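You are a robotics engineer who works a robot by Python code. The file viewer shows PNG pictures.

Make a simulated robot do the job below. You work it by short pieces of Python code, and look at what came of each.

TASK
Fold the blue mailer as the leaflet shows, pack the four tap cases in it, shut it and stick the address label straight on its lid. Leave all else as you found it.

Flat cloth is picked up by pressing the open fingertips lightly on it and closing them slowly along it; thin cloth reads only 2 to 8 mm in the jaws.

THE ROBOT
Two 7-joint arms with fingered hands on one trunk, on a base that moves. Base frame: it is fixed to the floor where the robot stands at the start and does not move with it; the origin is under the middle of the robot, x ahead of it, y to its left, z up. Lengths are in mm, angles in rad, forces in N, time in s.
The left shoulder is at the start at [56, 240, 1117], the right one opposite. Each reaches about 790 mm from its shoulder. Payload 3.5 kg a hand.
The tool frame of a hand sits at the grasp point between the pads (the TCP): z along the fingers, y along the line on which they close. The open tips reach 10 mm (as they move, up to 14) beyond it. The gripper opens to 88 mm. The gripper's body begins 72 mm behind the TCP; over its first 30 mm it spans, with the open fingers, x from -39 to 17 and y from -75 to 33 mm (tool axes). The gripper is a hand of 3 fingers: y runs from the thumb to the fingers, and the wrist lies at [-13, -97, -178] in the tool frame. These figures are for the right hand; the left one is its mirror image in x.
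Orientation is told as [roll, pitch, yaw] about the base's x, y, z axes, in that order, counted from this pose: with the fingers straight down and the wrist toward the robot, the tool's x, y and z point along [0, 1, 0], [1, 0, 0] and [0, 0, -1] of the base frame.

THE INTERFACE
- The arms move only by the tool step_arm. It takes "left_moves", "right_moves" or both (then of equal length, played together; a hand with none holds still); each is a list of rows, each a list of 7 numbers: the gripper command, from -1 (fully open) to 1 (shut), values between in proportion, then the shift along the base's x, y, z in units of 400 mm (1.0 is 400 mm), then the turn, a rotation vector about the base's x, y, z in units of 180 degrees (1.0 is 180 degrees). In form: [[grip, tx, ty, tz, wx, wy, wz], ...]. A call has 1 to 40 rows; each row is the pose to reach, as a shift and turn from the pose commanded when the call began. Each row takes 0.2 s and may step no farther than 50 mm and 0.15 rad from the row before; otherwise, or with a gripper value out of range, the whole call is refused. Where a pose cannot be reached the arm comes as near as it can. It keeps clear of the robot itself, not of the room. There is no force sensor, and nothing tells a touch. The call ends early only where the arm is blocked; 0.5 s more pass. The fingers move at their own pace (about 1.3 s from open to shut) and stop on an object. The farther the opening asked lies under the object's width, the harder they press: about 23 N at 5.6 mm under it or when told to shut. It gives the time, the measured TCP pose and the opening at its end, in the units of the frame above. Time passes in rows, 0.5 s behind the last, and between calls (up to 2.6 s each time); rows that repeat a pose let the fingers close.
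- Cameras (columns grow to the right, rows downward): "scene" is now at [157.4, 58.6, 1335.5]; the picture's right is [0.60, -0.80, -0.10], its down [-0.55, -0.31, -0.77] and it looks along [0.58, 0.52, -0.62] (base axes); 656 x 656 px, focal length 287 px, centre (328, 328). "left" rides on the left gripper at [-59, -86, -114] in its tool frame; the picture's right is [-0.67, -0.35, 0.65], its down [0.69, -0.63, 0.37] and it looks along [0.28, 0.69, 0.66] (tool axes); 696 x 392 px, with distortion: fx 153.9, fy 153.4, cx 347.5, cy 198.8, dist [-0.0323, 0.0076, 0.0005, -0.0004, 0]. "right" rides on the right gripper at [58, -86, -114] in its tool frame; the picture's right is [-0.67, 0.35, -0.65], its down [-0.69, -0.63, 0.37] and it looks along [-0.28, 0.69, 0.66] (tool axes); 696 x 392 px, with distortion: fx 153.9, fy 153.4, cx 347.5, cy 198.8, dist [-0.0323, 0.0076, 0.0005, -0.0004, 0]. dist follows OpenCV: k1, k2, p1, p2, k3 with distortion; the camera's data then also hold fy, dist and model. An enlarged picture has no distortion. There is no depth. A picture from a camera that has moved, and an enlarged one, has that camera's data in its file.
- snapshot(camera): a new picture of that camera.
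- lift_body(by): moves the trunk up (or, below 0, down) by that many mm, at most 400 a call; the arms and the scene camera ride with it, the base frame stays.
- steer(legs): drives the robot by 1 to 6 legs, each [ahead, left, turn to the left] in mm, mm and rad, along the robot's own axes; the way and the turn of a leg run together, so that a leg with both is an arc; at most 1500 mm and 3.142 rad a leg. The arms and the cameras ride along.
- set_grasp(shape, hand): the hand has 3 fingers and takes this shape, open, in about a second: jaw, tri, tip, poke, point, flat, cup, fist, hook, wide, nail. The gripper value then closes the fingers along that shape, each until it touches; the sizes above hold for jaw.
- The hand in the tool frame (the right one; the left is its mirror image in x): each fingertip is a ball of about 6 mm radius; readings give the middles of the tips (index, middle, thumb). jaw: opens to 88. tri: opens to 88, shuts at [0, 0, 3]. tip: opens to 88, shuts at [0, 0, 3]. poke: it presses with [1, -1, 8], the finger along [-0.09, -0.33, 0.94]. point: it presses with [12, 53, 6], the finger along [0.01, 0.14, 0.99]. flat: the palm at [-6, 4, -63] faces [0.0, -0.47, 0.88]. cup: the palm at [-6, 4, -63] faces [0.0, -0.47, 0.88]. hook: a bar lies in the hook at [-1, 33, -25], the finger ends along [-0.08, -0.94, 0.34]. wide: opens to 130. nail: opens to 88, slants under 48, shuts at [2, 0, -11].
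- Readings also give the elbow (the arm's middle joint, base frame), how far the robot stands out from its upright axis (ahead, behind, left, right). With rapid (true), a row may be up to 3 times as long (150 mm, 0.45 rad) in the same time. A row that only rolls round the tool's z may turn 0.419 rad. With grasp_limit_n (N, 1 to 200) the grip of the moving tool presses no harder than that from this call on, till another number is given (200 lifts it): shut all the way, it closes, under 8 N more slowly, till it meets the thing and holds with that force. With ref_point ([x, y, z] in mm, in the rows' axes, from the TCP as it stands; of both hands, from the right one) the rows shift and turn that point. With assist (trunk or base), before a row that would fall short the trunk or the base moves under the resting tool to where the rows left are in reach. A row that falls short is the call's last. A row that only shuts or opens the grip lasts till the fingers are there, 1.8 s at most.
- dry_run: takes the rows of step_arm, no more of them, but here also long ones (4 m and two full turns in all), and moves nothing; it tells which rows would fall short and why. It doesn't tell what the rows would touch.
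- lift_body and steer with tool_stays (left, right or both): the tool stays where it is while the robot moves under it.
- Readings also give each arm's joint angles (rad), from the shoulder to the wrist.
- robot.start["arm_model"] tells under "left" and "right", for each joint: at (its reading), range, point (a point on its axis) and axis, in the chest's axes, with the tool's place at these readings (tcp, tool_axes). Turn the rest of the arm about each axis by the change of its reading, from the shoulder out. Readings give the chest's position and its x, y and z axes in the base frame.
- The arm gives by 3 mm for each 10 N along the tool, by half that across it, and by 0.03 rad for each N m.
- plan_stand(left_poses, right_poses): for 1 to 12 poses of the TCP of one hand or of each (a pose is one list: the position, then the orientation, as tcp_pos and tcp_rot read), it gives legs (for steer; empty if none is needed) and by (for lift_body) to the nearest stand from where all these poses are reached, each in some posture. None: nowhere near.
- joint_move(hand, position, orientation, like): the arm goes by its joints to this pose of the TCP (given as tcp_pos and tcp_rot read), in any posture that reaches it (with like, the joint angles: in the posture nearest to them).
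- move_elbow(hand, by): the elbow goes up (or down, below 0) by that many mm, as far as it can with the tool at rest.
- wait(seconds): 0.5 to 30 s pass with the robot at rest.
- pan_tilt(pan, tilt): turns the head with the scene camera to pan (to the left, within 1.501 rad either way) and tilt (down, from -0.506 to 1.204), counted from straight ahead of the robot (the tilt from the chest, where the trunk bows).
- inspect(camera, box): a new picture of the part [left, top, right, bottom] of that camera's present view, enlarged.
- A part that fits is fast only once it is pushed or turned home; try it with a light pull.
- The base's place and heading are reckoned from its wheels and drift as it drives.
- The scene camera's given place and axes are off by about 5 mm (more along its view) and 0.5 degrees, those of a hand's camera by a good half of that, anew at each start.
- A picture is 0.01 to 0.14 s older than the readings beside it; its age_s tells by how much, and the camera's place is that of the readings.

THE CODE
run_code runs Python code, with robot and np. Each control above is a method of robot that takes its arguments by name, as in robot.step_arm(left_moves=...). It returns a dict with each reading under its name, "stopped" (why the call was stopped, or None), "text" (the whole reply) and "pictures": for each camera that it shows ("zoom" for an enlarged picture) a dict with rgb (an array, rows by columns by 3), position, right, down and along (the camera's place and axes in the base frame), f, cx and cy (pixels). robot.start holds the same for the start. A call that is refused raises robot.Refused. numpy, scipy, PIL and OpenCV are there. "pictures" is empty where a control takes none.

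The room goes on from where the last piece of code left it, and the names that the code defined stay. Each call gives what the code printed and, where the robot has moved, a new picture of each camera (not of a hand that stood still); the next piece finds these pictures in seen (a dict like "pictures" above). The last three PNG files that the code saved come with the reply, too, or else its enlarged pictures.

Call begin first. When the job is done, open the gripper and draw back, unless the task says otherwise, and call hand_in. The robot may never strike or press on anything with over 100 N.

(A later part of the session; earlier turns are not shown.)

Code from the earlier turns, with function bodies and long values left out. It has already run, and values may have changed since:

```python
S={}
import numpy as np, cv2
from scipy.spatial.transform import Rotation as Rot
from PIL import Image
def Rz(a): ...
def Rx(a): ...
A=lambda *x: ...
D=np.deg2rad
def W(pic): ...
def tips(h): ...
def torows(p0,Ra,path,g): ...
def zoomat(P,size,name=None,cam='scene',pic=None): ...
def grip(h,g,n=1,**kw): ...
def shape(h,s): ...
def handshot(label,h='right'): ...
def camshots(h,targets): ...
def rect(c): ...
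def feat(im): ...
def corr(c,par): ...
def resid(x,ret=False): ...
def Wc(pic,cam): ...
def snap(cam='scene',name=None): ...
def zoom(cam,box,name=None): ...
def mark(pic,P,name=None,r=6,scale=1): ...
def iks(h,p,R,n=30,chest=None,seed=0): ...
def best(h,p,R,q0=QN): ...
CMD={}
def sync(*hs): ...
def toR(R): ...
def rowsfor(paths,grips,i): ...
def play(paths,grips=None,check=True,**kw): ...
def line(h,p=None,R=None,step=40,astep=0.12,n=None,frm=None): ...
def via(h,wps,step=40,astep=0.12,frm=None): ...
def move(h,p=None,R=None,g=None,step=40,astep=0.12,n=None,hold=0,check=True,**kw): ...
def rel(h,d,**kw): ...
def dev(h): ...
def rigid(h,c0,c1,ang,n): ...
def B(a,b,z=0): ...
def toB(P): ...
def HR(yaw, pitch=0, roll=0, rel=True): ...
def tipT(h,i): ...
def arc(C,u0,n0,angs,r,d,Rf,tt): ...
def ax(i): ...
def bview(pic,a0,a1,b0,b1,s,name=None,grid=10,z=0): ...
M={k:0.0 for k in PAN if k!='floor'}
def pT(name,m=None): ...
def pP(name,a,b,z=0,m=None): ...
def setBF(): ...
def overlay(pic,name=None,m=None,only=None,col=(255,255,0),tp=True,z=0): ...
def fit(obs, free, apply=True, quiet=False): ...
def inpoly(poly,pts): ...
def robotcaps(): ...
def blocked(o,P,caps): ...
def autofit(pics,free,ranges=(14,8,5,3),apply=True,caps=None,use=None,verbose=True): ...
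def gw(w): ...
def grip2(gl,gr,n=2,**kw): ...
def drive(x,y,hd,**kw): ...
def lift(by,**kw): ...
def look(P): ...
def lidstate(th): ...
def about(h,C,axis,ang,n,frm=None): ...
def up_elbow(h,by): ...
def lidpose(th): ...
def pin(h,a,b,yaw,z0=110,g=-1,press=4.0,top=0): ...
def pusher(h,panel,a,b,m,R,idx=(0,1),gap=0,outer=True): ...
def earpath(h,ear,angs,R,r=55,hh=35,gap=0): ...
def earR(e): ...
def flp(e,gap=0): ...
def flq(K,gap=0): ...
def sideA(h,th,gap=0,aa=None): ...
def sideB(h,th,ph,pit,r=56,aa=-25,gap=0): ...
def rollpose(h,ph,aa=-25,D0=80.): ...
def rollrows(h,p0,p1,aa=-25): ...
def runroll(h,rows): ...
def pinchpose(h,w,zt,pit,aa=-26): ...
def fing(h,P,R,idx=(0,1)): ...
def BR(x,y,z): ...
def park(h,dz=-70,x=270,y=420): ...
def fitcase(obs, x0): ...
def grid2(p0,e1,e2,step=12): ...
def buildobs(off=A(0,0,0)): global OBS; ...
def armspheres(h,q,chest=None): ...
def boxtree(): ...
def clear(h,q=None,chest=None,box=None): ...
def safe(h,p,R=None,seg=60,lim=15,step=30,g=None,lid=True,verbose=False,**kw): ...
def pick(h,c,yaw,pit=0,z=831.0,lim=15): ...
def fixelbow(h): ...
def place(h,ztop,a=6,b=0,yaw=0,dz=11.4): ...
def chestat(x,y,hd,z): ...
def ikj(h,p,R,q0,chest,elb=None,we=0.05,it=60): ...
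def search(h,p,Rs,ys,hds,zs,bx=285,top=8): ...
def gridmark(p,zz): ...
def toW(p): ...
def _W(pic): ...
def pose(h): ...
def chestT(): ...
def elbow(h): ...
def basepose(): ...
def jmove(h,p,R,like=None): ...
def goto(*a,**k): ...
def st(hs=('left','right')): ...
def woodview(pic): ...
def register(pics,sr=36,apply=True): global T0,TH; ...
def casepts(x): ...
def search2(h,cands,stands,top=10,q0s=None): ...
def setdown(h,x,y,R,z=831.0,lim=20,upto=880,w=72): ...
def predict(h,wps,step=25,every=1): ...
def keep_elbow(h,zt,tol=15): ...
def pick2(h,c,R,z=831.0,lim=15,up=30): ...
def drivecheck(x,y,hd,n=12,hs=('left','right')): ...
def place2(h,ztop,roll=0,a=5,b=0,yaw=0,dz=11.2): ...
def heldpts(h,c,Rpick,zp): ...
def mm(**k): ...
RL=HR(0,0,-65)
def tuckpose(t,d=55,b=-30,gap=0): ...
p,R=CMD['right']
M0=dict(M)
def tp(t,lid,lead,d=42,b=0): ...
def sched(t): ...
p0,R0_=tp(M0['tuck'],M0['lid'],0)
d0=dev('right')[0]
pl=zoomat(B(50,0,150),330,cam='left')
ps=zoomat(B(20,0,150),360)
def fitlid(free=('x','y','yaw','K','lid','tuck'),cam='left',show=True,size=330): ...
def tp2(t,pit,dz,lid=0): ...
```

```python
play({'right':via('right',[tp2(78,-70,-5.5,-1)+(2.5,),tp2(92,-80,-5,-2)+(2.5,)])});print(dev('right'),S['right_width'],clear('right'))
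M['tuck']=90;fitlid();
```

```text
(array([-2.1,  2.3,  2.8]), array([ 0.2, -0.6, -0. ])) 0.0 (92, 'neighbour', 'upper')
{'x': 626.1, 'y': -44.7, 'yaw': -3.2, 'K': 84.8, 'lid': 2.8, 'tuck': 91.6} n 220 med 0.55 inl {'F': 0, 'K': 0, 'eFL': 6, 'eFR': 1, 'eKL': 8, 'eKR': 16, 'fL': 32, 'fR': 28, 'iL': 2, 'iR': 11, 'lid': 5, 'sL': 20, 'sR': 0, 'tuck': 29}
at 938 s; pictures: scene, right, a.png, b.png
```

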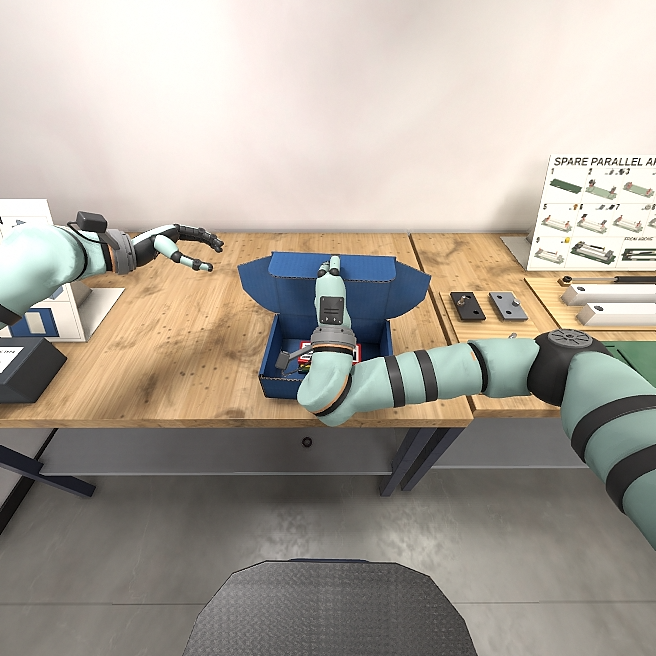

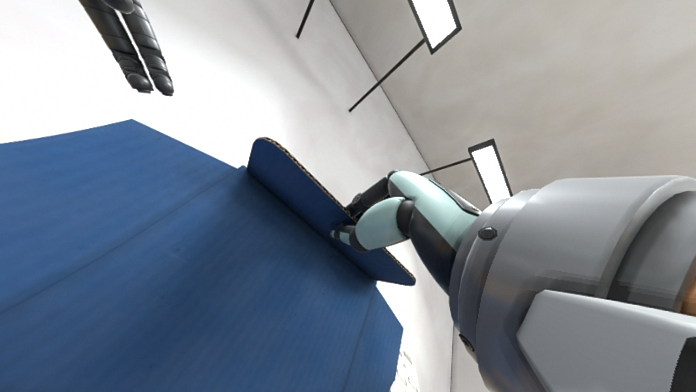

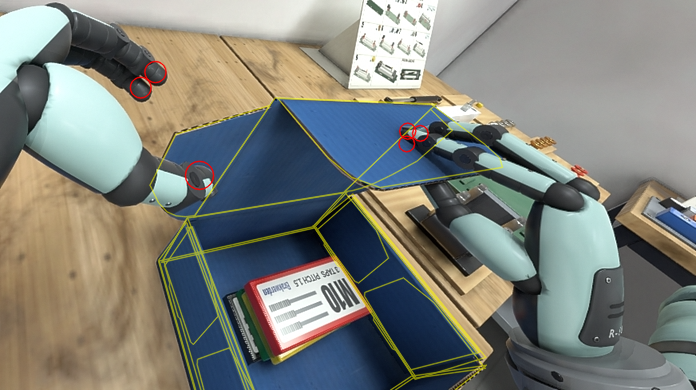

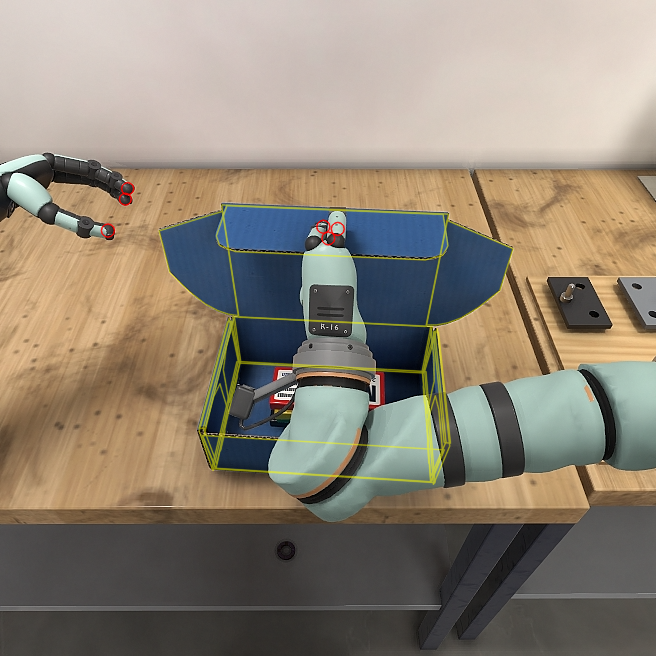

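```python
play({'right':via('right',[tp2(75,-68,-2,-1)+(4,),tp2(58,-56,0,0)+(4,)])})
grip('right',gw(50),3)
p,R=CMD['right'];move('right',p-62*R[:,2],R,step=15)
safe('right',A(600,-260,1100),HR(0,-30,25),lim=10)
M['tuck']=54;fitlid(('x','y','yaw','F','K','lid','tuck','fL','fR'));st()
def fpose(h,phi,hp,d=48,a=246,tilt=75,m0=None,inw=0):
    s=1 if h=='left' else -1;k='fL' if s>0 else 'fR';m=dict(m0 or M);m[k]=phi
    R=HR(s*hp,0,-s*tilt);return pP(k,a,s*(110.5+d),-1.4,m)-R@A(0,-0.5,3)-s*inw*ax(1),R
for h in('left','right'):
    p0,R0_=fpose(h,3,3);print(h)
    predict(h,[(p0-55*R0_[:,2],R0_),(p0,R0_)]+[fpose(h,a,b) for a,b in((30,32),(60,56),(90,72))])
```

```text
right at [ 598. -256. 1100.] min clearance (62, 'lid', 'thumb') elbow [ 271. -576. 1176.]
{'x': 625.9, 'y': -44.2, 'yaw': -2.9, 'F': 87.2, 'K': 84.8, 'lid': 3.5, 'tuck': 54.0, 'fL': 2.6, 'fR': 9.4} n 207 med 0.42 inl {'F': 35, 'eFL': 3, 'eFR': 1, 'eKL': 8, 'eKR': 7, 'fL': 27, 'fR': 41, 'iL': 3, 'iR': 10, 'lid': 2, 'sL': 20, 'sR': 2}
left [ 701.2  156.8 1054.3] [-65.   -0.2   0.1] w 50.6 jaw elb [ 339.  441. 1079.] q [ 0.85  1.22 -0.53  1.67  2.15 -0.71  0.85]
right [ 598.3 -256.5 1100.2] [ 25.1 -30.1  -3.4] w 49.7 jaw elb [ 271. -576. 1176.] q [ 0.86  1.63 -0.51  2.45  0.92 -0.99  1.9 ]
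stopped None t 948.0 base [114. -49.] -0.2 chest [ 133.  -51. 1141.]
left
[ 718.  166. 1006.] worst (48, 'lid', 'fing') end (55, 'lid', 'thumb') err 0.0 [ 0.71  0.99 -0.39  1.47  2.32 -0.78  0.56] [ 344.  410. 1013.] margin 0.54
[718. 113. 992.] worst (29, 'lid', 'thumb') end (29, 'lid', 'thumb') err 0.0 [ 0.75  0.94 -0.5   1.54  2.17 -0.62  0.63] [ 356.  397. 1006.] margin 0.69
[695. 107. 992.] worst (7, 'lid', 'fing') end (7, 'lid', 'fing') err 0.0 [ 0.45  0.61 -0.19  2.01  0.7  -0.86  1.89] [298. 342. 906.] margin 0.51
[676.  90. 993.] worst (0, 'lid', 'fing') end (11, 'lid', 'fing') err 0.0 [ 0.38  0.14 -0.22  2.17  0.05 -1.25  2.17] [273. 216. 851.] margin 0.35
[667.  66. 993.] worst (17, 'lid', 'fing') end (31, 'lid', 'fing') err 0.0 [ 0.39 -0.1  -0.34  2.09 -0.43 -1.4   2.38] [266. 139. 851.] margin 0.3
right
[ 696. -262. 1006.] worst (50, 'lid', 'thumb') end (50, 'lid', 'thumb') err 0.0 [ 0.64  1.1  -0.45  1.69  2.12 -0.5   0.71] [ 317. -538. 1024.] margin 0.74
[ 702. -210.  992.] worst (21, 'lid', 'thumb') end (21, 'lid', 'thumb') err 0.0 [ 0.76  1.07 -0.65  1.72  1.87 -0.33  0.89] [ 343. -524. 1029.] margin 0.79
[ 679. -202.  992.] worst (12, 'lid', 'fing') end (12, 'lid', 'fing') err 0.0 [ 0.41  0.46 -0.18  2.11  0.52 -1.02  1.99] [ 285. -412.  879.] margin 0.4
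[ 662. -183.  993.] worst (-1, 'lid', 'fing') end (4, 'lid', 'fing') err 0.0 [ 0.36  0.04 -0.29  2.18 -0.15 -1.33  2.23] [ 261. -287.  845.] margin 0.33
[ 656. -158.  993.] worst (9, 'lid', 'fing') end (25, 'lid', 'fing') err 0.0 [ 0.38 -0.18 -0.41  2.05 -0.59 -1.48  2.48] [ 259. -218.  854.] margin 0.22
at 948 s; pictures: scene, right, a.png, b.png
```

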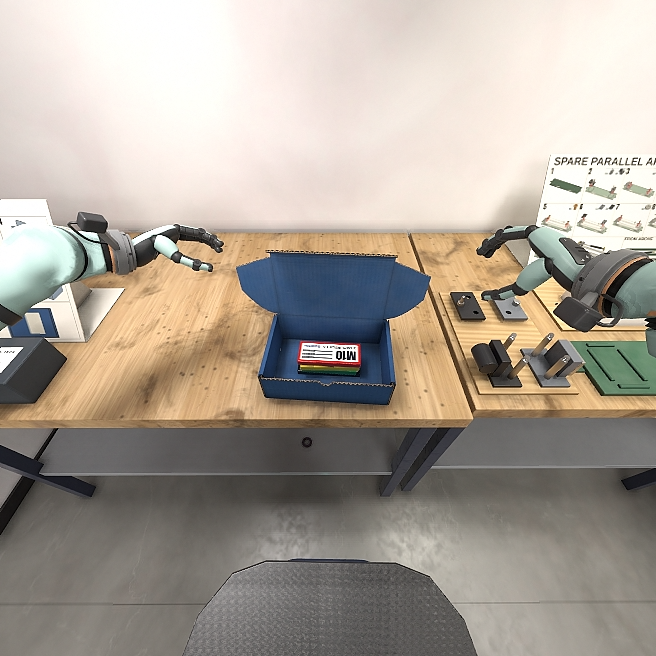

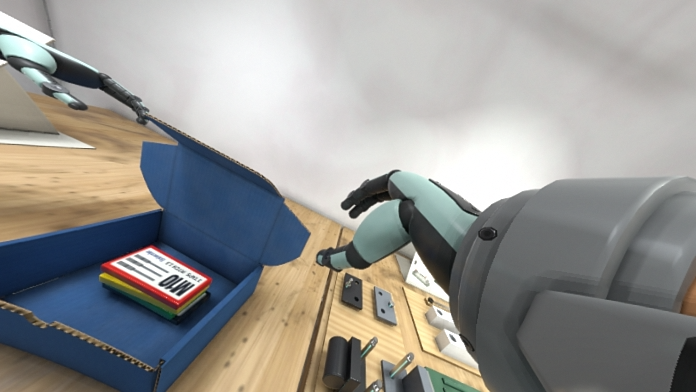

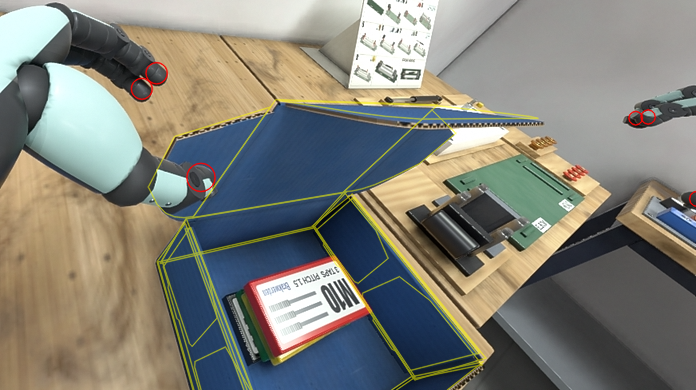

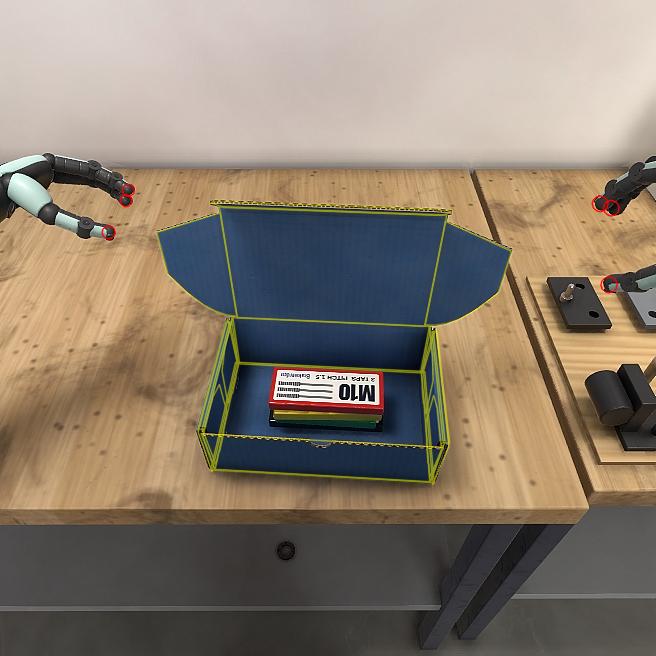

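```python
pL,RL_=fpose('left',M['fL'],M['fL']);pR,RR_=fpose('right',M['fR'],M['fR'])
safe('left',pL-60*RL_[:,2],RL_,lim=10,g=gw(50));keep_elbow('left',1060,25)
safe('right',pR-60*RR_[:,2]+A(-20,0,20),RR_,lim=10,g=gw(50));keep_elbow('right',1060,25)
safe('right',pR-60*RR_[:,2],RR_,lim=10)
def fit3(free,show=True,size=400):
    pl=zoomat(B(40,30,130),size,cam='left');pr=zoomat(B(40,-30,130),size,cam='right');ps=zoomat(B(20,0,130),330);autofit([ps,pl,pr],list(free))
    if show: overlay(pl,'a.png');overlay(pr,'b.png');overlay(ps,'c.png')
    return ps,pl,pr
fit3(('x','y','yaw','F','K','lid','tuck','fL','fR'));st()
```

```text
left at [ 718.  169. 1008.] min clearance (56, 'lid', 'fing') elbow [ 339.  416. 1011.]
left elbow [ 347.  433. 1063.] None (array([-1.3, -1.8,  1. ]), array([-0.1, -0.1,  0.1]))
   elbow [ 347.  433. 1063.] (56, 'lid', 'fing') [ 0.84  1.18 -0.7   1.49  2.71 -0.61  0.26]
right at [ 665. -264. 1028.] min clearance (53, 'lid', 'fing') elbow [ 291. -571. 1127.]
right elbow [ 286. -565. 1063.] None (array([0.4, 2.7, 0.7]), array([-0. ,  0.2, -0.1]))
   elbow [ 286. -565. 1063.] (52, 'lid', 'fing') [ 0.56  1.3  -0.47  1.95  1.56 -0.27  1.31]
right at [ 684. -264. 1009.] min clearance (59, 'lid', 'thumb') elbow [ 297. -551. 1047.]
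{'x': 626.2, 'y': -43.9, 'yaw': -3.1, 'F': 87.6, 'K': 85.9, 'lid': 2.9, 'tuck': 54.2, 'fL': 1.8, 'fR': 6.4} n 349 med 0.7 inl {'F': 41, 'eFL': 5, 'eFR': 1, 'eKL': 10, 'eKR': 1, 'fL': 62, 'fR': 66, 'iL': 9, 'iR': 16, 'lid': 6, 'sL': 27, 'sR': 15, 'tuck': 16}
left [ 717.7  168.7 1008.3] [-75.1  -0.2  -0.3] w 50.6 jaw elb [ 344.  434. 1064.] q [ 0.84  1.18 -0.7   1.5   2.71 -0.6   0.27]
right [ 683.6 -263.8 1008.6] [ 75.    0.1 -12.5] w 49.7 jaw elb [ 297. -551. 1047.] q [ 0.59  1.22 -0.49  1.86  1.69 -0.29  1.13]
stopped None t 956.9 base [114. -49.] -0.2 chest [ 134.  -49. 1139.]
at 957 s; pictures: scene, right, left, a.png, b.png, c.png
```

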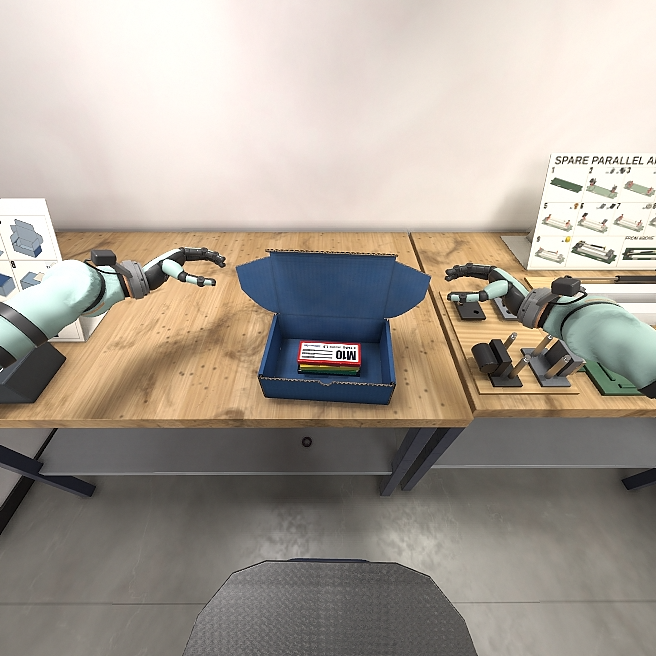

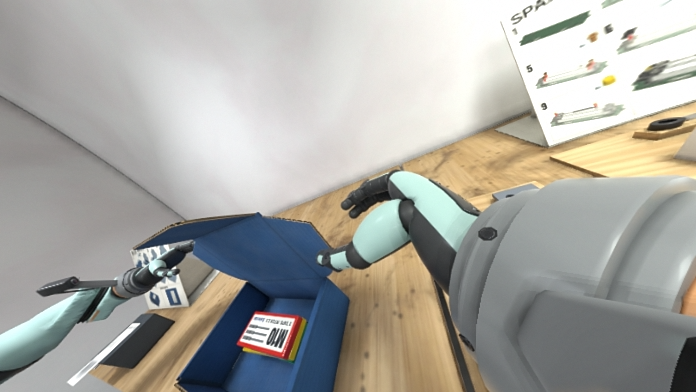

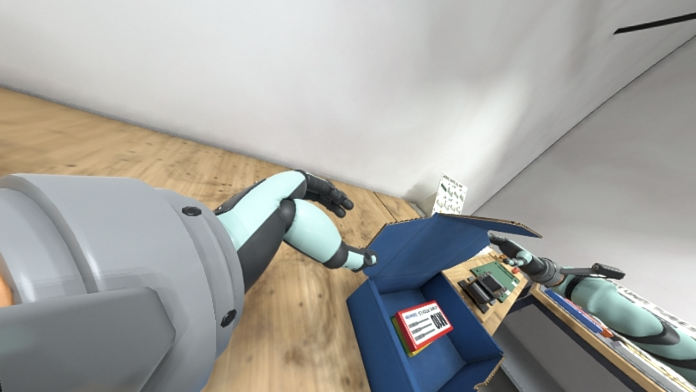

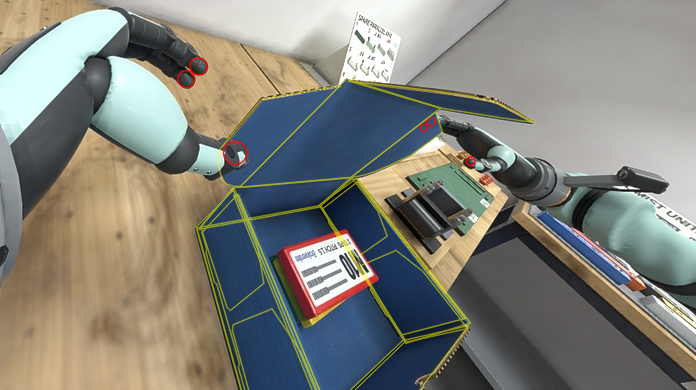

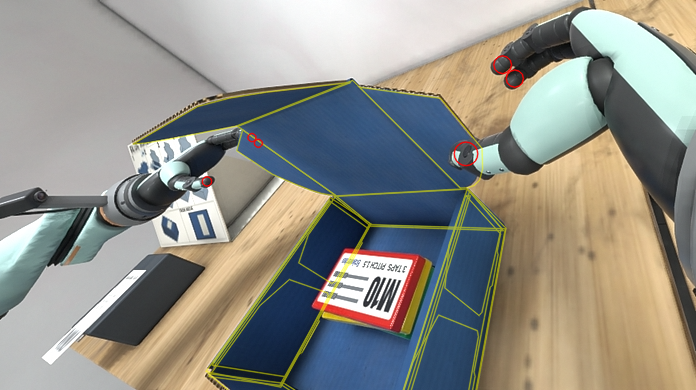

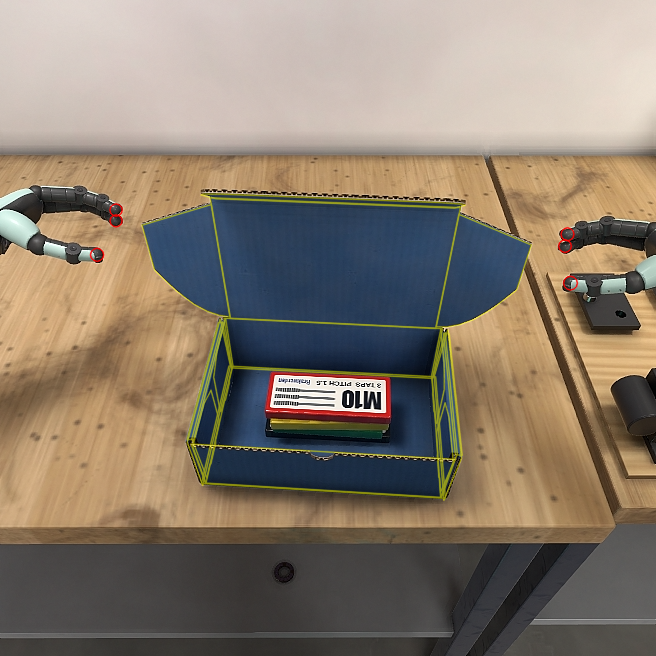

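```python
M0=dict(M)
pL,RL_=fpose('left',M['fL'],M['fL']);pR,RR_=fpose('right',M['fR'],M['fR'])
play({'left':line('left',pL-22*RL_[:,2],RL_,n=3),'right':line('right',pR-22*RR_[:,2],RR_,n=3)})
play({'left':line('left',pL,RL_,n=3),'right':line('right',pR,RR_,n=3)});print(dev('left'),dev('right'))
grip2(gw(14),gw(14),2);grip2(1,1,4,grasp_limit_n=200);print(S['left_width'],S['right_width'],dev('left'),dev('right'))
def fsched(h,t):
    k='fL' if h=='left' else 'fR';phi=t+(M0[k]-4)*max(0,1-(t-4)/30)
    return fpose(h,phi,phi+np.interp(t,[4,20,45,60,92],[0,3,0,-5,-20]),m0=M0,inw=np.interp(t,[4,22,50,92],[0,3,3,2]))
play({h:[fsched(h,t) for t in np.arange(8,45,4)] for h in('left','right')});print(dev('left'),dev('right'))
M['fL']=M['fR']=42
fit3(('x','y','yaw','K','lid','tuck','fL','fR'));st()
```

```text
(array([-1.2, -1.6,  2.4]), array([-0.2, -0.1,  0.2])) (array([1.9, 1.3, 0.2]), array([ 0.2,  0.3, -0.3]))
0.0 0.0 (array([-1.6, -1.6,  1.9]), array([-0.2,  0. ,  0.1])) (array([1. , 3. , 1.9]), array([ 0.1,  0.3, -0.3]))
(array([-2. ,  4.1,  0.9]), array([ 0. , -0.4,  0.4])) (array([ 0.5, -0.7,  0.6]), array([-0.3,  0.3, -0.7]))
{'x': 624.5, 'y': -43.2, 'yaw': -3.1, 'K': 84.7, 'lid': 5.2, 'tuck': 53.5, 'fL': 41.2, 'fR': 40.1} n 195 med 0.55 inl {'F': 28, 'eFL': 3, 'eFR': 1, 'eKL': 5, 'fL': 36, 'fR': 33, 'iL': 3, 'iR': 3, 'lid': 5, 'sL': 9, 'sR': 9, 'tuck': 29}
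left [680.8 101.8 993.2] [-75.2  -0.3  41.4] w 0.0 jaw elb [ 401.  406. 1161.] q [ 1.46  1.23 -1.68  2.19  2.54  1.28 -0.11]
right [ 667.6 -191.5  992.9] [ 74.5   0.  -47.9] w 0.0 jaw elb [ 277. -363.  858.] q [ 0.39  0.3  -0.25  2.21  0.18 -1.26  2.22]
stopped None t 965.6 base [114. -49.] -0.2 chest [ 134.  -50. 1140.]
at 966 s; pictures: scene, right, left, a.png, b.png, c.png
```

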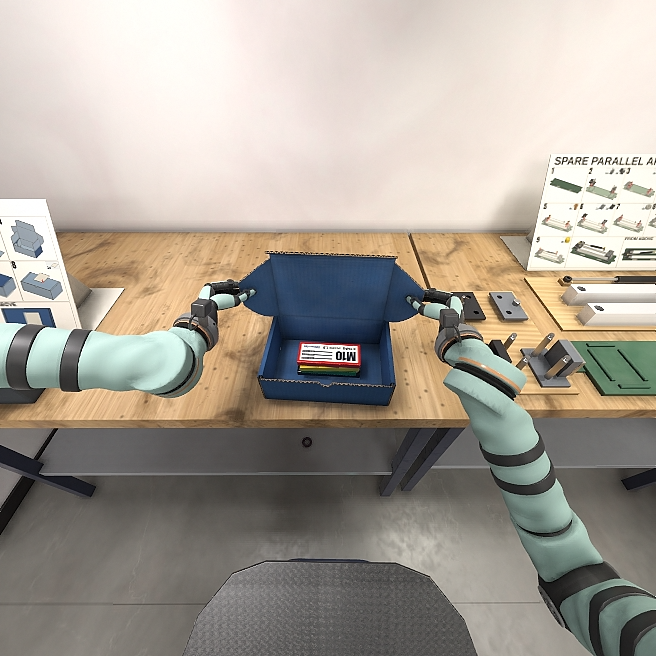

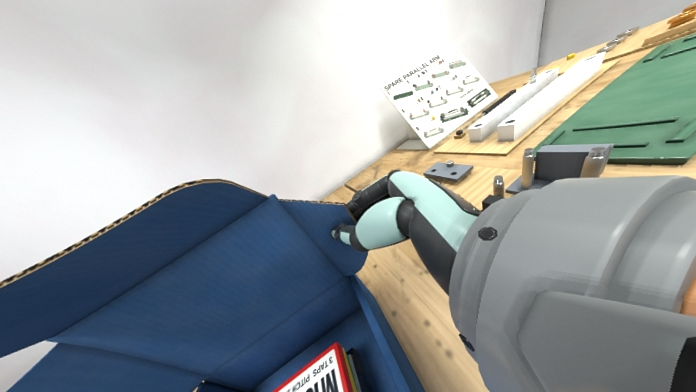

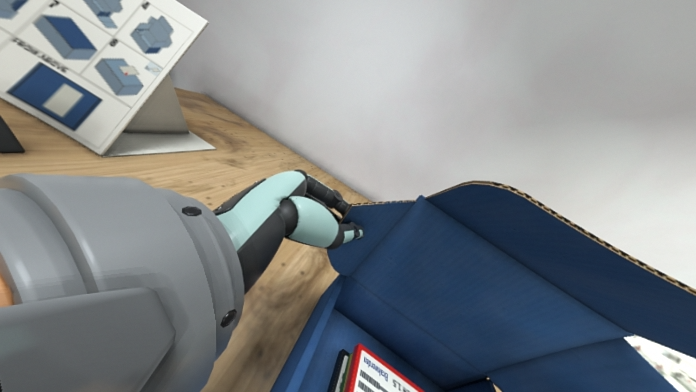

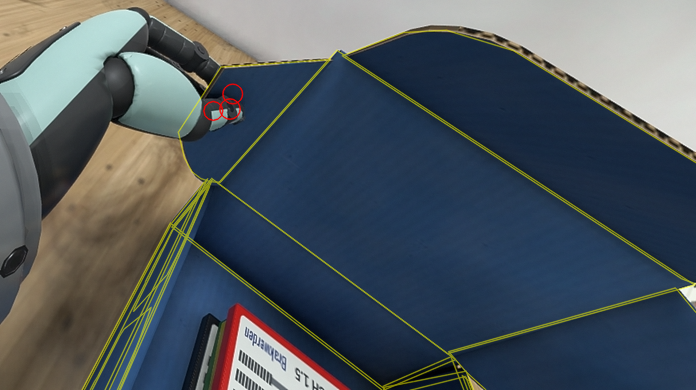

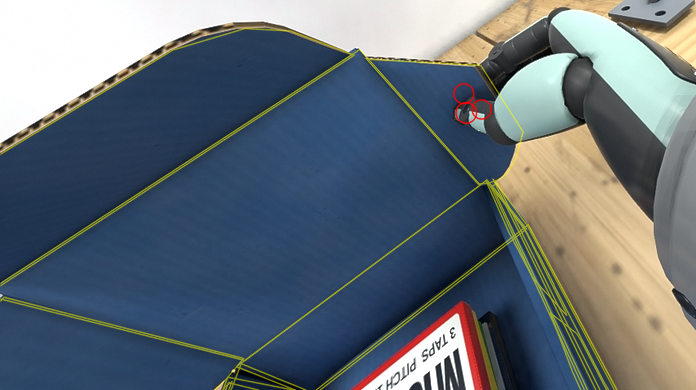

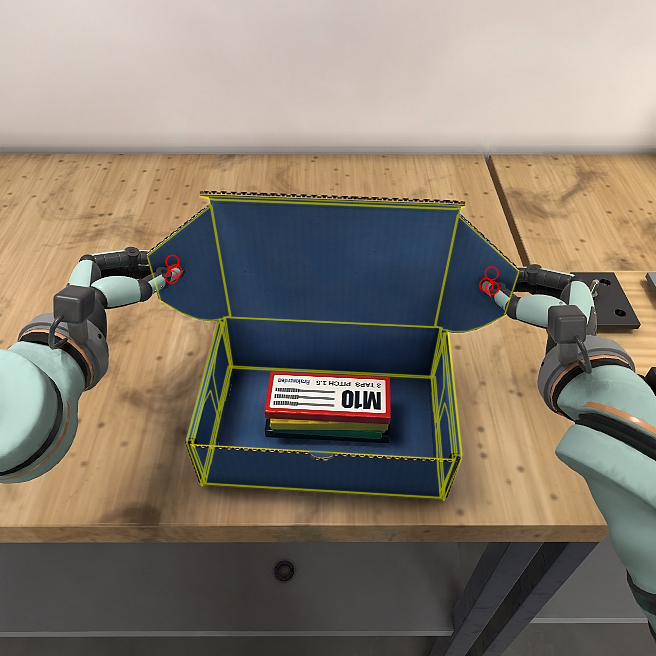

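```python
for h in('left','right'): predict(h,[fsched(h,t) for t in(68,92)])
play({h:[fsched(h,t) for t in np.arange(48,93,4)] for h in('left','right')});print(dev('left'),dev('right'))
M['fL']=M['fR']=90
fit3(('x','y','yaw','K','lid','tuck','fL','fR'));st()
```

```text
[670.  82. 993.] worst (4, 'lid', 'fing') end (4, 'lid', 'fing') err 0.0 [ 1.52  1.02 -1.71  2.21  2.49  1.88 -0.34] [ 442.  356. 1150.] margin 0.3
[665.  62. 993.] worst (-8, 'lid', 'fing') end (-8, 'lid', 'fing') err 0.0 [ 1.65  0.79 -1.78  2.13  2.44  2.36 -0.47] [ 477.  289. 1160.] margin 0.38
[ 656. -174.  993.] worst (5, 'lid', 'fing') end (5, 'lid', 'fing') err 0.0 [ 0.38  0.06 -0.37  2.18 -0.22 -1.43  2.38] [ 267. -289.  846.] margin 0.33
[ 653. -154.  993.] worst (-8, 'lid', 'fing') end (-8, 'lid', 'fing') err 0.0 [ 0.41 -0.12 -0.45  2.05 -0.54 -1.57  2.56] [ 269. -232.  852.] margin 0.28
(array([-1.8,  4.2,  0.8]), array([ 0.3, -0.3,  0.7])) (array([-1.6, -0.1,  2.2]), array([-0.2, -0. , -1.2]))
{'x': 621.7, 'y': -44.6, 'yaw': -2.4, 'K': 87.9, 'lid': -4.1, 'tuck': 56.3, 'fL': 89.5, 'fR': 92.3} n 77 med 0.47 inl {'F': 1, 'eKR': 0, 'fL': 18, 'fR': 22, 'lid': 5, 'tuck': 23}
left [663.5  66.6 993.4] [-75.2  -0.3  69.7] w 0.0 jaw elb [ 476.  289. 1159.] q [ 1.66  0.79 -1.78  2.14  2.41  2.42 -0.51]
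right [ 651.8 -153.8  994.8] [ 75.   -0.2 -76.3] w 0.0 jaw elb [ 286. -253.  854.] q [ 0.47 -0.04 -0.5   2.06 -0.45 -1.72  2.68]
stopped None t 968.6 base [114. -49.] -0.1 chest [ 132.  -50. 1140.]
at 969 s; pictures: scene, right, left, a.png, b.png, c.png
```

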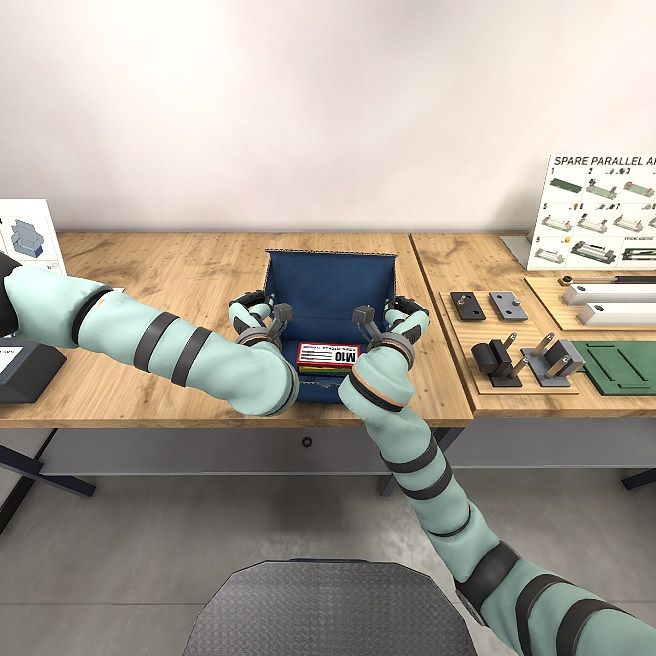

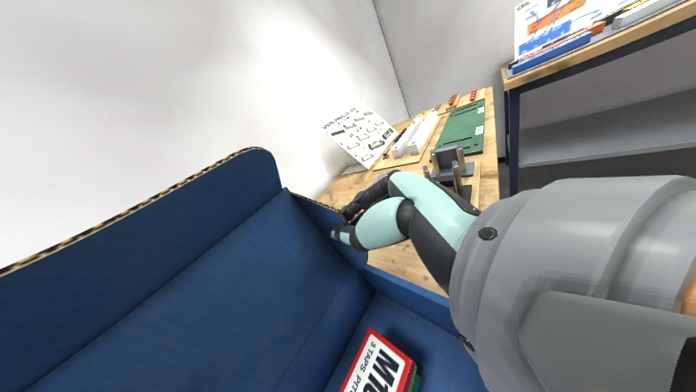

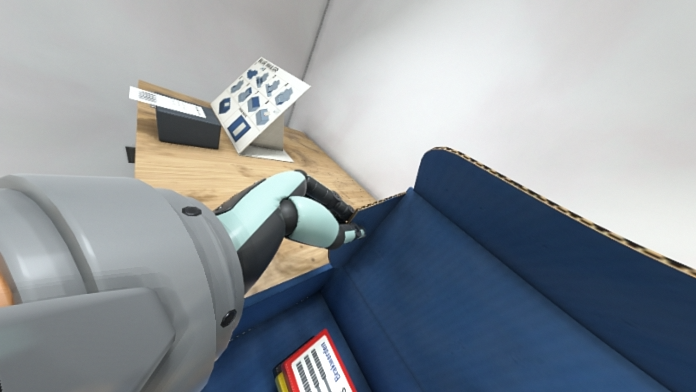

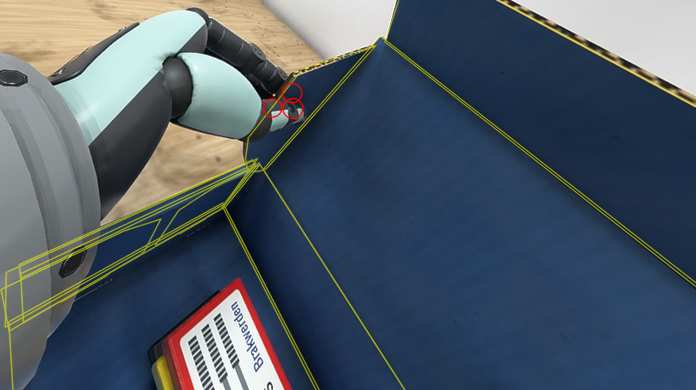

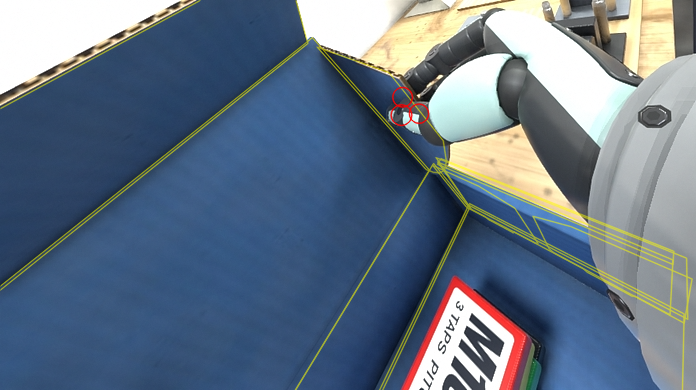

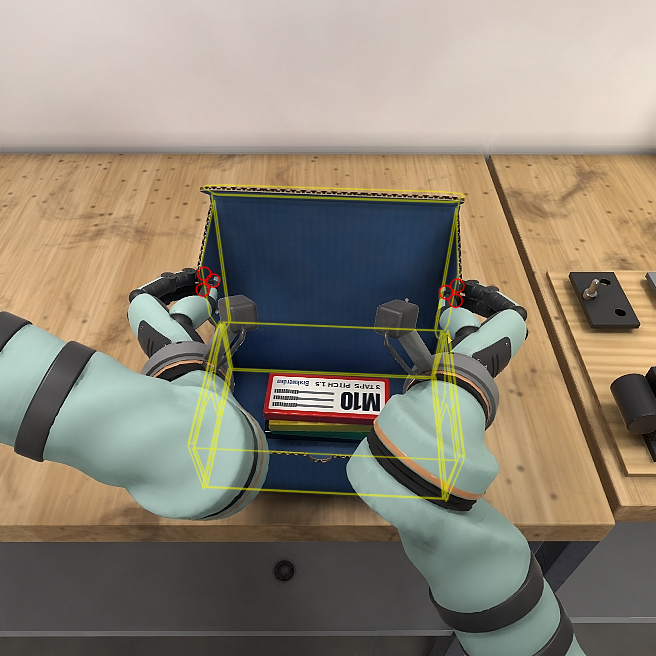

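```python
def cpose(h,th,phi=95,press=1.0):
    s=1 if h=='left' else -1;k='fL' if s>0 else 'fR';m=dict(M0);th0=M0['K']+M0['lid']-90
    m['K']=np.interp(th,[th0,16],[M0['K'],89.5]);m['lid']=th+90-m['K'];m[k]=phi
    P=pP(k,246,s*158.5,-1.4,m);Hn=pP('lid',154.3,s*110,-1.4,m);r=(P-Hn);r-=ax(1)*(r@ax(1));r/=np.linalg.norm(r)
    R=Rot.from_rotvec(-ax(1)*D(0.2*(th-th0))).as_matrix()@HR(s*73,0,-s*75)
    return P-R@A(0,-0.5,3)-s*2*ax(1)-press*r,R
M.update({k:M0[k] for k in('x','y','yaw')});setBF()
print(CMD['left'][0].round(1),cpose('left',-1.2,92,0)[0].round(1))
play({h:[cpose(h,-1.2,95,0)]+[cpose(h,t,95,min(1,(t+1)/8)) for t in np.arange(1,23,3)] for h in('left','right')});print(dev('left'),dev('right'))
M.update(K=89.5,lid=22.5,fL=95,fR=95)
fit3(('x','y','yaw','K','lid','tuck','fL','fR'));st()
```

```text
[665.3  62.3 992.6] [665.4  62.3 992.7]
(array([-1.8,  3.4,  2.4]), array([-0. , -0.7,  0.6])) (array([-1.6, -0.5,  3.5]), array([ 0. , -0.3, -1.2]))
{'x': 621.5, 'y': -42.6, 'yaw': -3.4, 'K': 87.8, 'lid': 21.8, 'tuck': 55.7, 'fL': 95.4, 'fR': 95.7} n 104 med 0.23 inl {'F': 10, 'eKL': 0, 'fL': 6, 'fR': 6, 'lid': 4, 'tuck': 57}
left [626.7  65.1 968.8] [-80.1  -1.5  70.5] w 0.0 jaw elb [ 486.  247. 1168.] q [ 1.75  0.64 -2.03  2.18  2.16  2.77 -0.48]
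right [ 615.4 -149.7  969.9] [ 79.7  -1.4 -77.4] w 0.8 jaw elb [ 253. -276.  844.] q [ 0.35  0.04 -0.66  2.09 -0.6  -1.7   2.87]
stopped None t 971.0 base [114. -49.] -0.2 chest [ 130.  -51. 1138.]
at 971 s; pictures: scene, right, left, a.png, b.png, c.png
```

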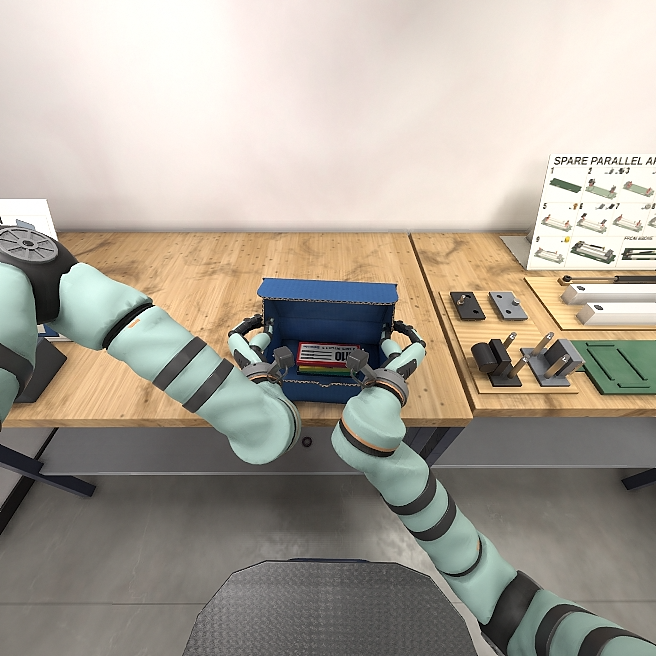

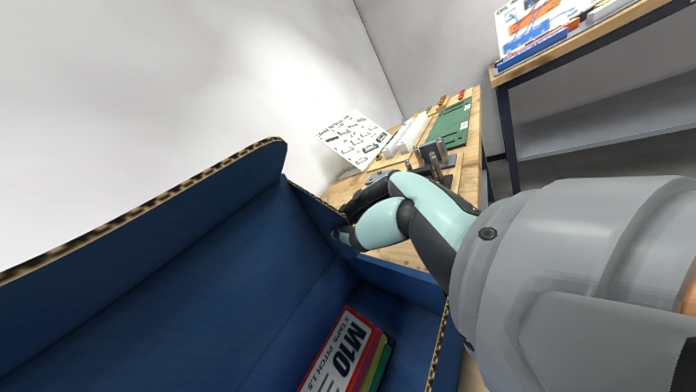

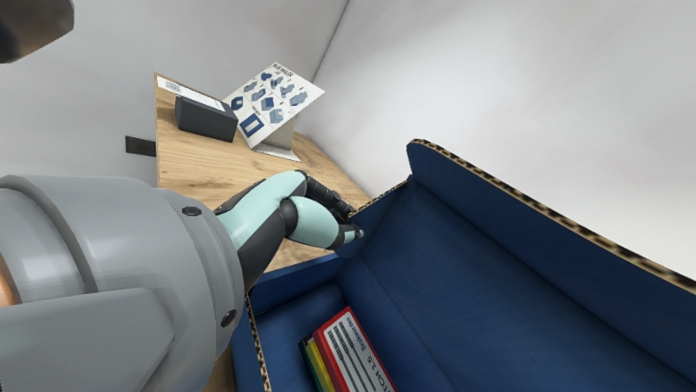

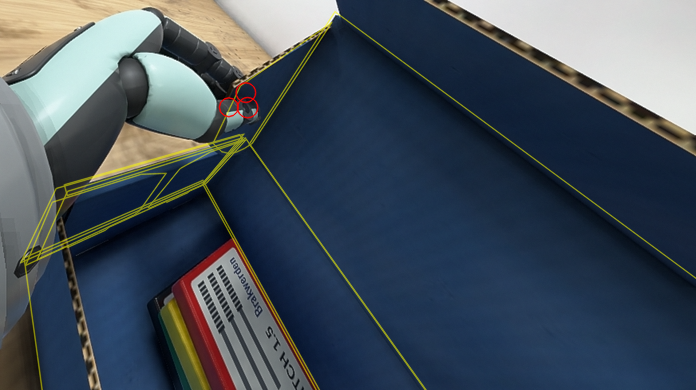

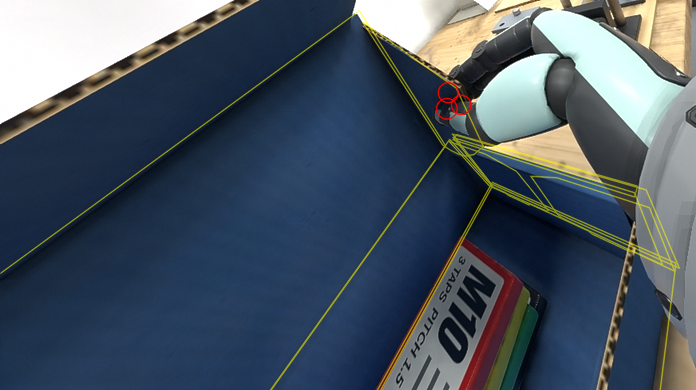

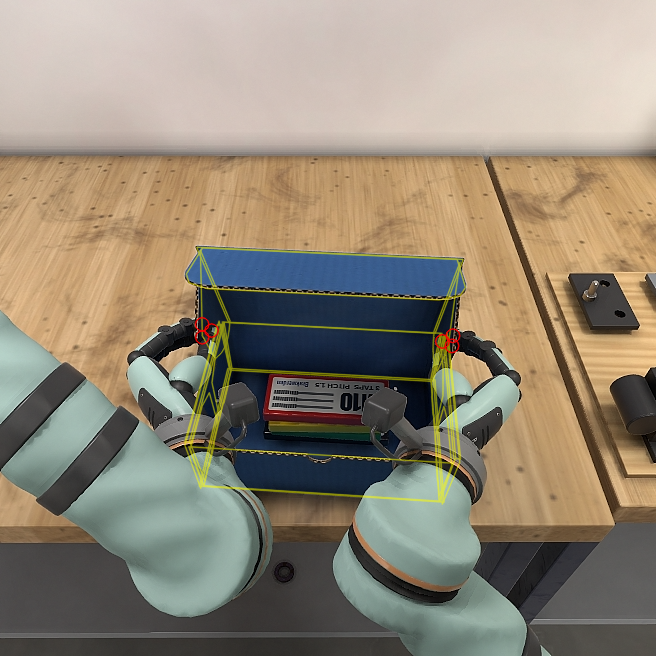

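```python
def cpose2(h,th,phi=95,press=1.0):
    p,R=cpose(h,th,phi,press);s=1 if h=='left' else -1
    dy=np.interp(th,[22,40],[0,-7]);R2=Rz(D(s*dy))@R
    return p+R@A(0,-0.5,3)-R2@A(0,-0.5,3),R2
for h in('left','right'): predict(h,[cpose2(h,t) for t in(31,40)])
play({h:[cpose2(h,t,95,1) for t in np.arange(25,41,3)] for h in('left','right')});print(dev('left'),dev('right'))
M.update(K=89.5,lid=39)
ps,pl,pr=fit3(('x','y','yaw','K','lid','tuck','fL','fR'),show=False);st()
def bright(pic,name,g=0.6): Image.fromarray((255*(pic['rgb']/255.)**g).astype(np.uint8)).save(name)
bright(zoomat(B(10,112,85),170,cam='left'),'a.png');bright(zoomat(B(10,-112,85),170,cam='right'),'b.png');overlay(ps,'c.png')
```

```text
[619.  62. 953.] worst (31, 'lid', 'thumb') end (31, 'lid', 'thumb') err 0.0 [ 1.69  0.66 -2.07  2.18  2.09  2.68 -0.42] [ 484.  252. 1153.] margin 0.18
[612.  63. 939.] worst (39, 'lid', 'thumb') end (39, 'lid', 'thumb') err 0.0 [ 1.66  0.65 -2.13  2.17  2.    2.67 -0.38] [ 484.  253. 1142.] margin 0.19
[ 608. -149.  953.] worst (29, 'lid', 'thumb') end (29, 'lid', 'thumb') err 0.0 [ 0.32  0.12 -0.7   2.09 -0.6  -1.62  2.91] [ 242. -305.  839.] margin 0.09
[ 600. -149.  939.] worst (37, 'lid', 'thumb') end (37, 'lid', 'thumb') err 0.0 [ 0.28  0.2  -0.73  2.1  -0.63 -1.54  2.97] [ 233. -329.  839.] margin 0.04
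(array([-1.1,  5. ,  3.1]), array([ 0.3, -0.7,  1.3])) (array([-3. , -2.9,  4.7]), array([-0.1, -0.9, -1.5]))
{'x': 623.1, 'y': -41.1, 'yaw': -2.1, 'K': 90.6, 'lid': 35.5, 'tuck': 57.5, 'fL': 95.4, 'fR': 93.2} n 103 med 0.67 inl {'F': 14, 'eKR': 0, 'fL': 5, 'fR': 9, 'iL': 1, 'iR': 10, 'lid': 2, 'tuck': 34}
left [610.9  68.  942. ] [-83.4  -3.   64.1] w 0.0 jaw elb [ 486.  239. 1155.] q [ 1.72  0.6  -2.19  2.18  1.98  2.79 -0.4 ]
right [ 597.4 -151.5  943.6] [ 83.7  -2.8 -71.1] w 0.5 jaw elb [ 236. -324.  839.] q [ 0.28  0.2  -0.74  2.11 -0.65 -1.57  2.98]
stopped None t 972.8 base [114. -49.] -0.2 chest [ 130.  -50. 1139.]
at 973 s; pictures: scene, right, left, a.png, b.png, c.png
```

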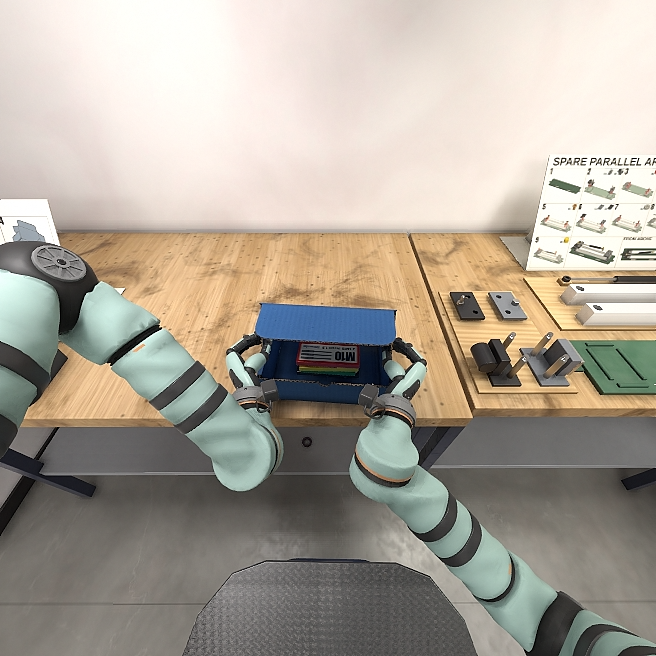

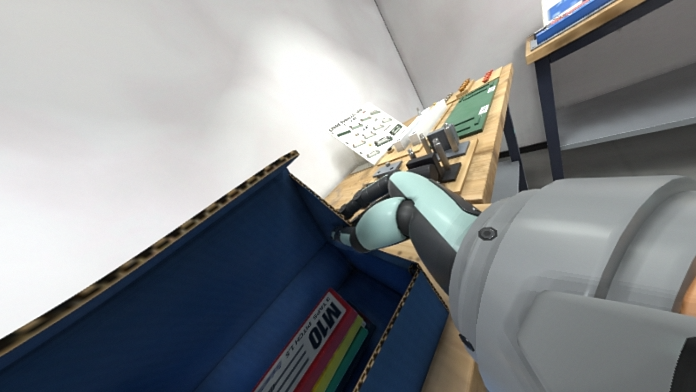

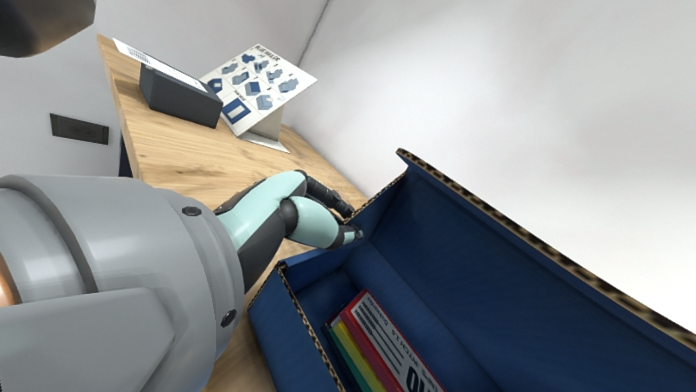

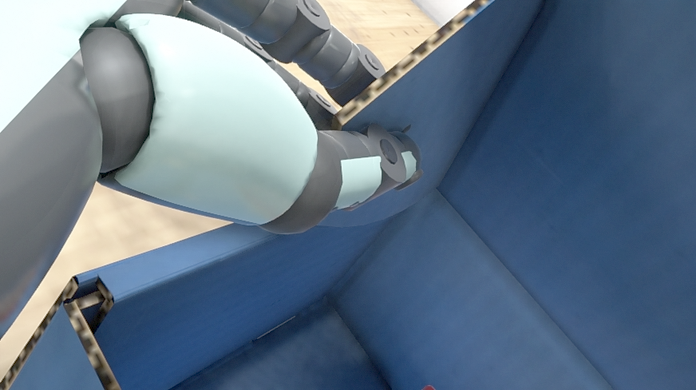

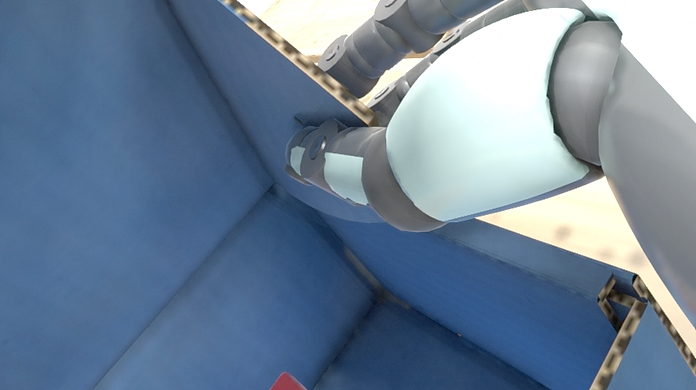

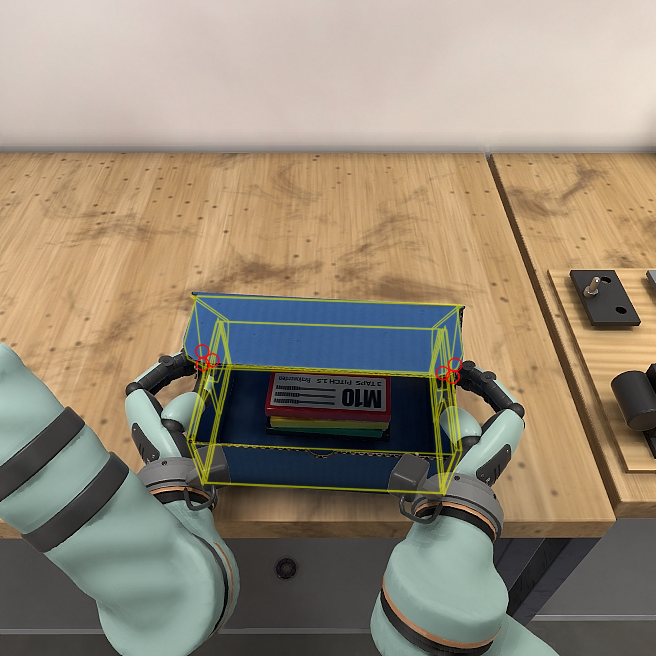

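```python
paths={}
for h in('left','right'):
    p,R=CMD[h];p2,R2=cpose2(h,44);paths[h]=line(h,p2+R2@A(0,-0.5,3)-R@A(0,-0.5,3),R,n=2)
play(paths);print(dev('left'),dev('right'))
grip('right',gw(36),3)
p,R=CMD['right']
play({'right':via('right',[(p-30*ax(0)+A(0,0,4)-6*ax(1),HR(-62,0,80),10),(p-55*ax(0)+A(0,0,8)-15*ax(1),HR(-55,0,76),12),(p-60*ax(0)+A(0,0,18)-100*ax(1),HR(-40,0,65),25)])})
M.update(lid=38,fR=89)
ps,pl,pr=fit3(('x','y','yaw','K','lid','tuck','fL','fR'),show=False);st()
bright(zoomat(B(0,-112,95),220,cam='right'),'b.png');overlay(ps,'c.png')
```

```text
(array([-2.9,  4.6,  3.8]), array([ 0.1, -0.6,  1.4])) (array([-1.4, -2.5,  5.6]), array([-0.1, -0.9, -1.5]))
DRY: ['right hand would fall short: row 9, 10, 11 (row 9: joint 4 at its end (1 is at the shoulder); short by 9.0 mm and 0.035 rad; another posture of the arm reaches the last pose; with assist the robot looks for a place from which the rows are in reach)']
Traceback (most recent call last):
  File "code149", line 7, in <module>
    play({'right':via('right',[(p-30*ax(0)+A(0,0,4)-6*ax(1),HR(-62,0,80),10),(p-55*ax(0)+A(0,0,8)-15*ax(1),HR(-55,0,76),12),(p-60*ax(0)+A(0,0,18)-100*ax(1),HR(-40,0,65),25)])})
    ~~~~^^^^^^^^^^^^^^^^^^^^^^^^^^^^^^^^^^^^^^^^^^^^^^^^^^^^^^^^^^^^^^^^^^^^^^^^^^^^^^^^^^^^^^^^^^^^^^^^^^^^^^^^^^^^^^^^^^^^^^^^^^^^^^^^^^^^^^^^^^^^^^^^^^^^^^^^^^^^^^^^^^^^^^^^
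  File "code24", line 22, in play
    print('DRY:',[l for l in t.split('\n') if 'fall short' in l]); raise RuntimeError('unreachable')
                                                                   ^^^^^^^^^^^^^^^^^^^^^^^^^^^^^^^^^
RuntimeError: unreachable
at 976 s; pictures: scene, right, left
```

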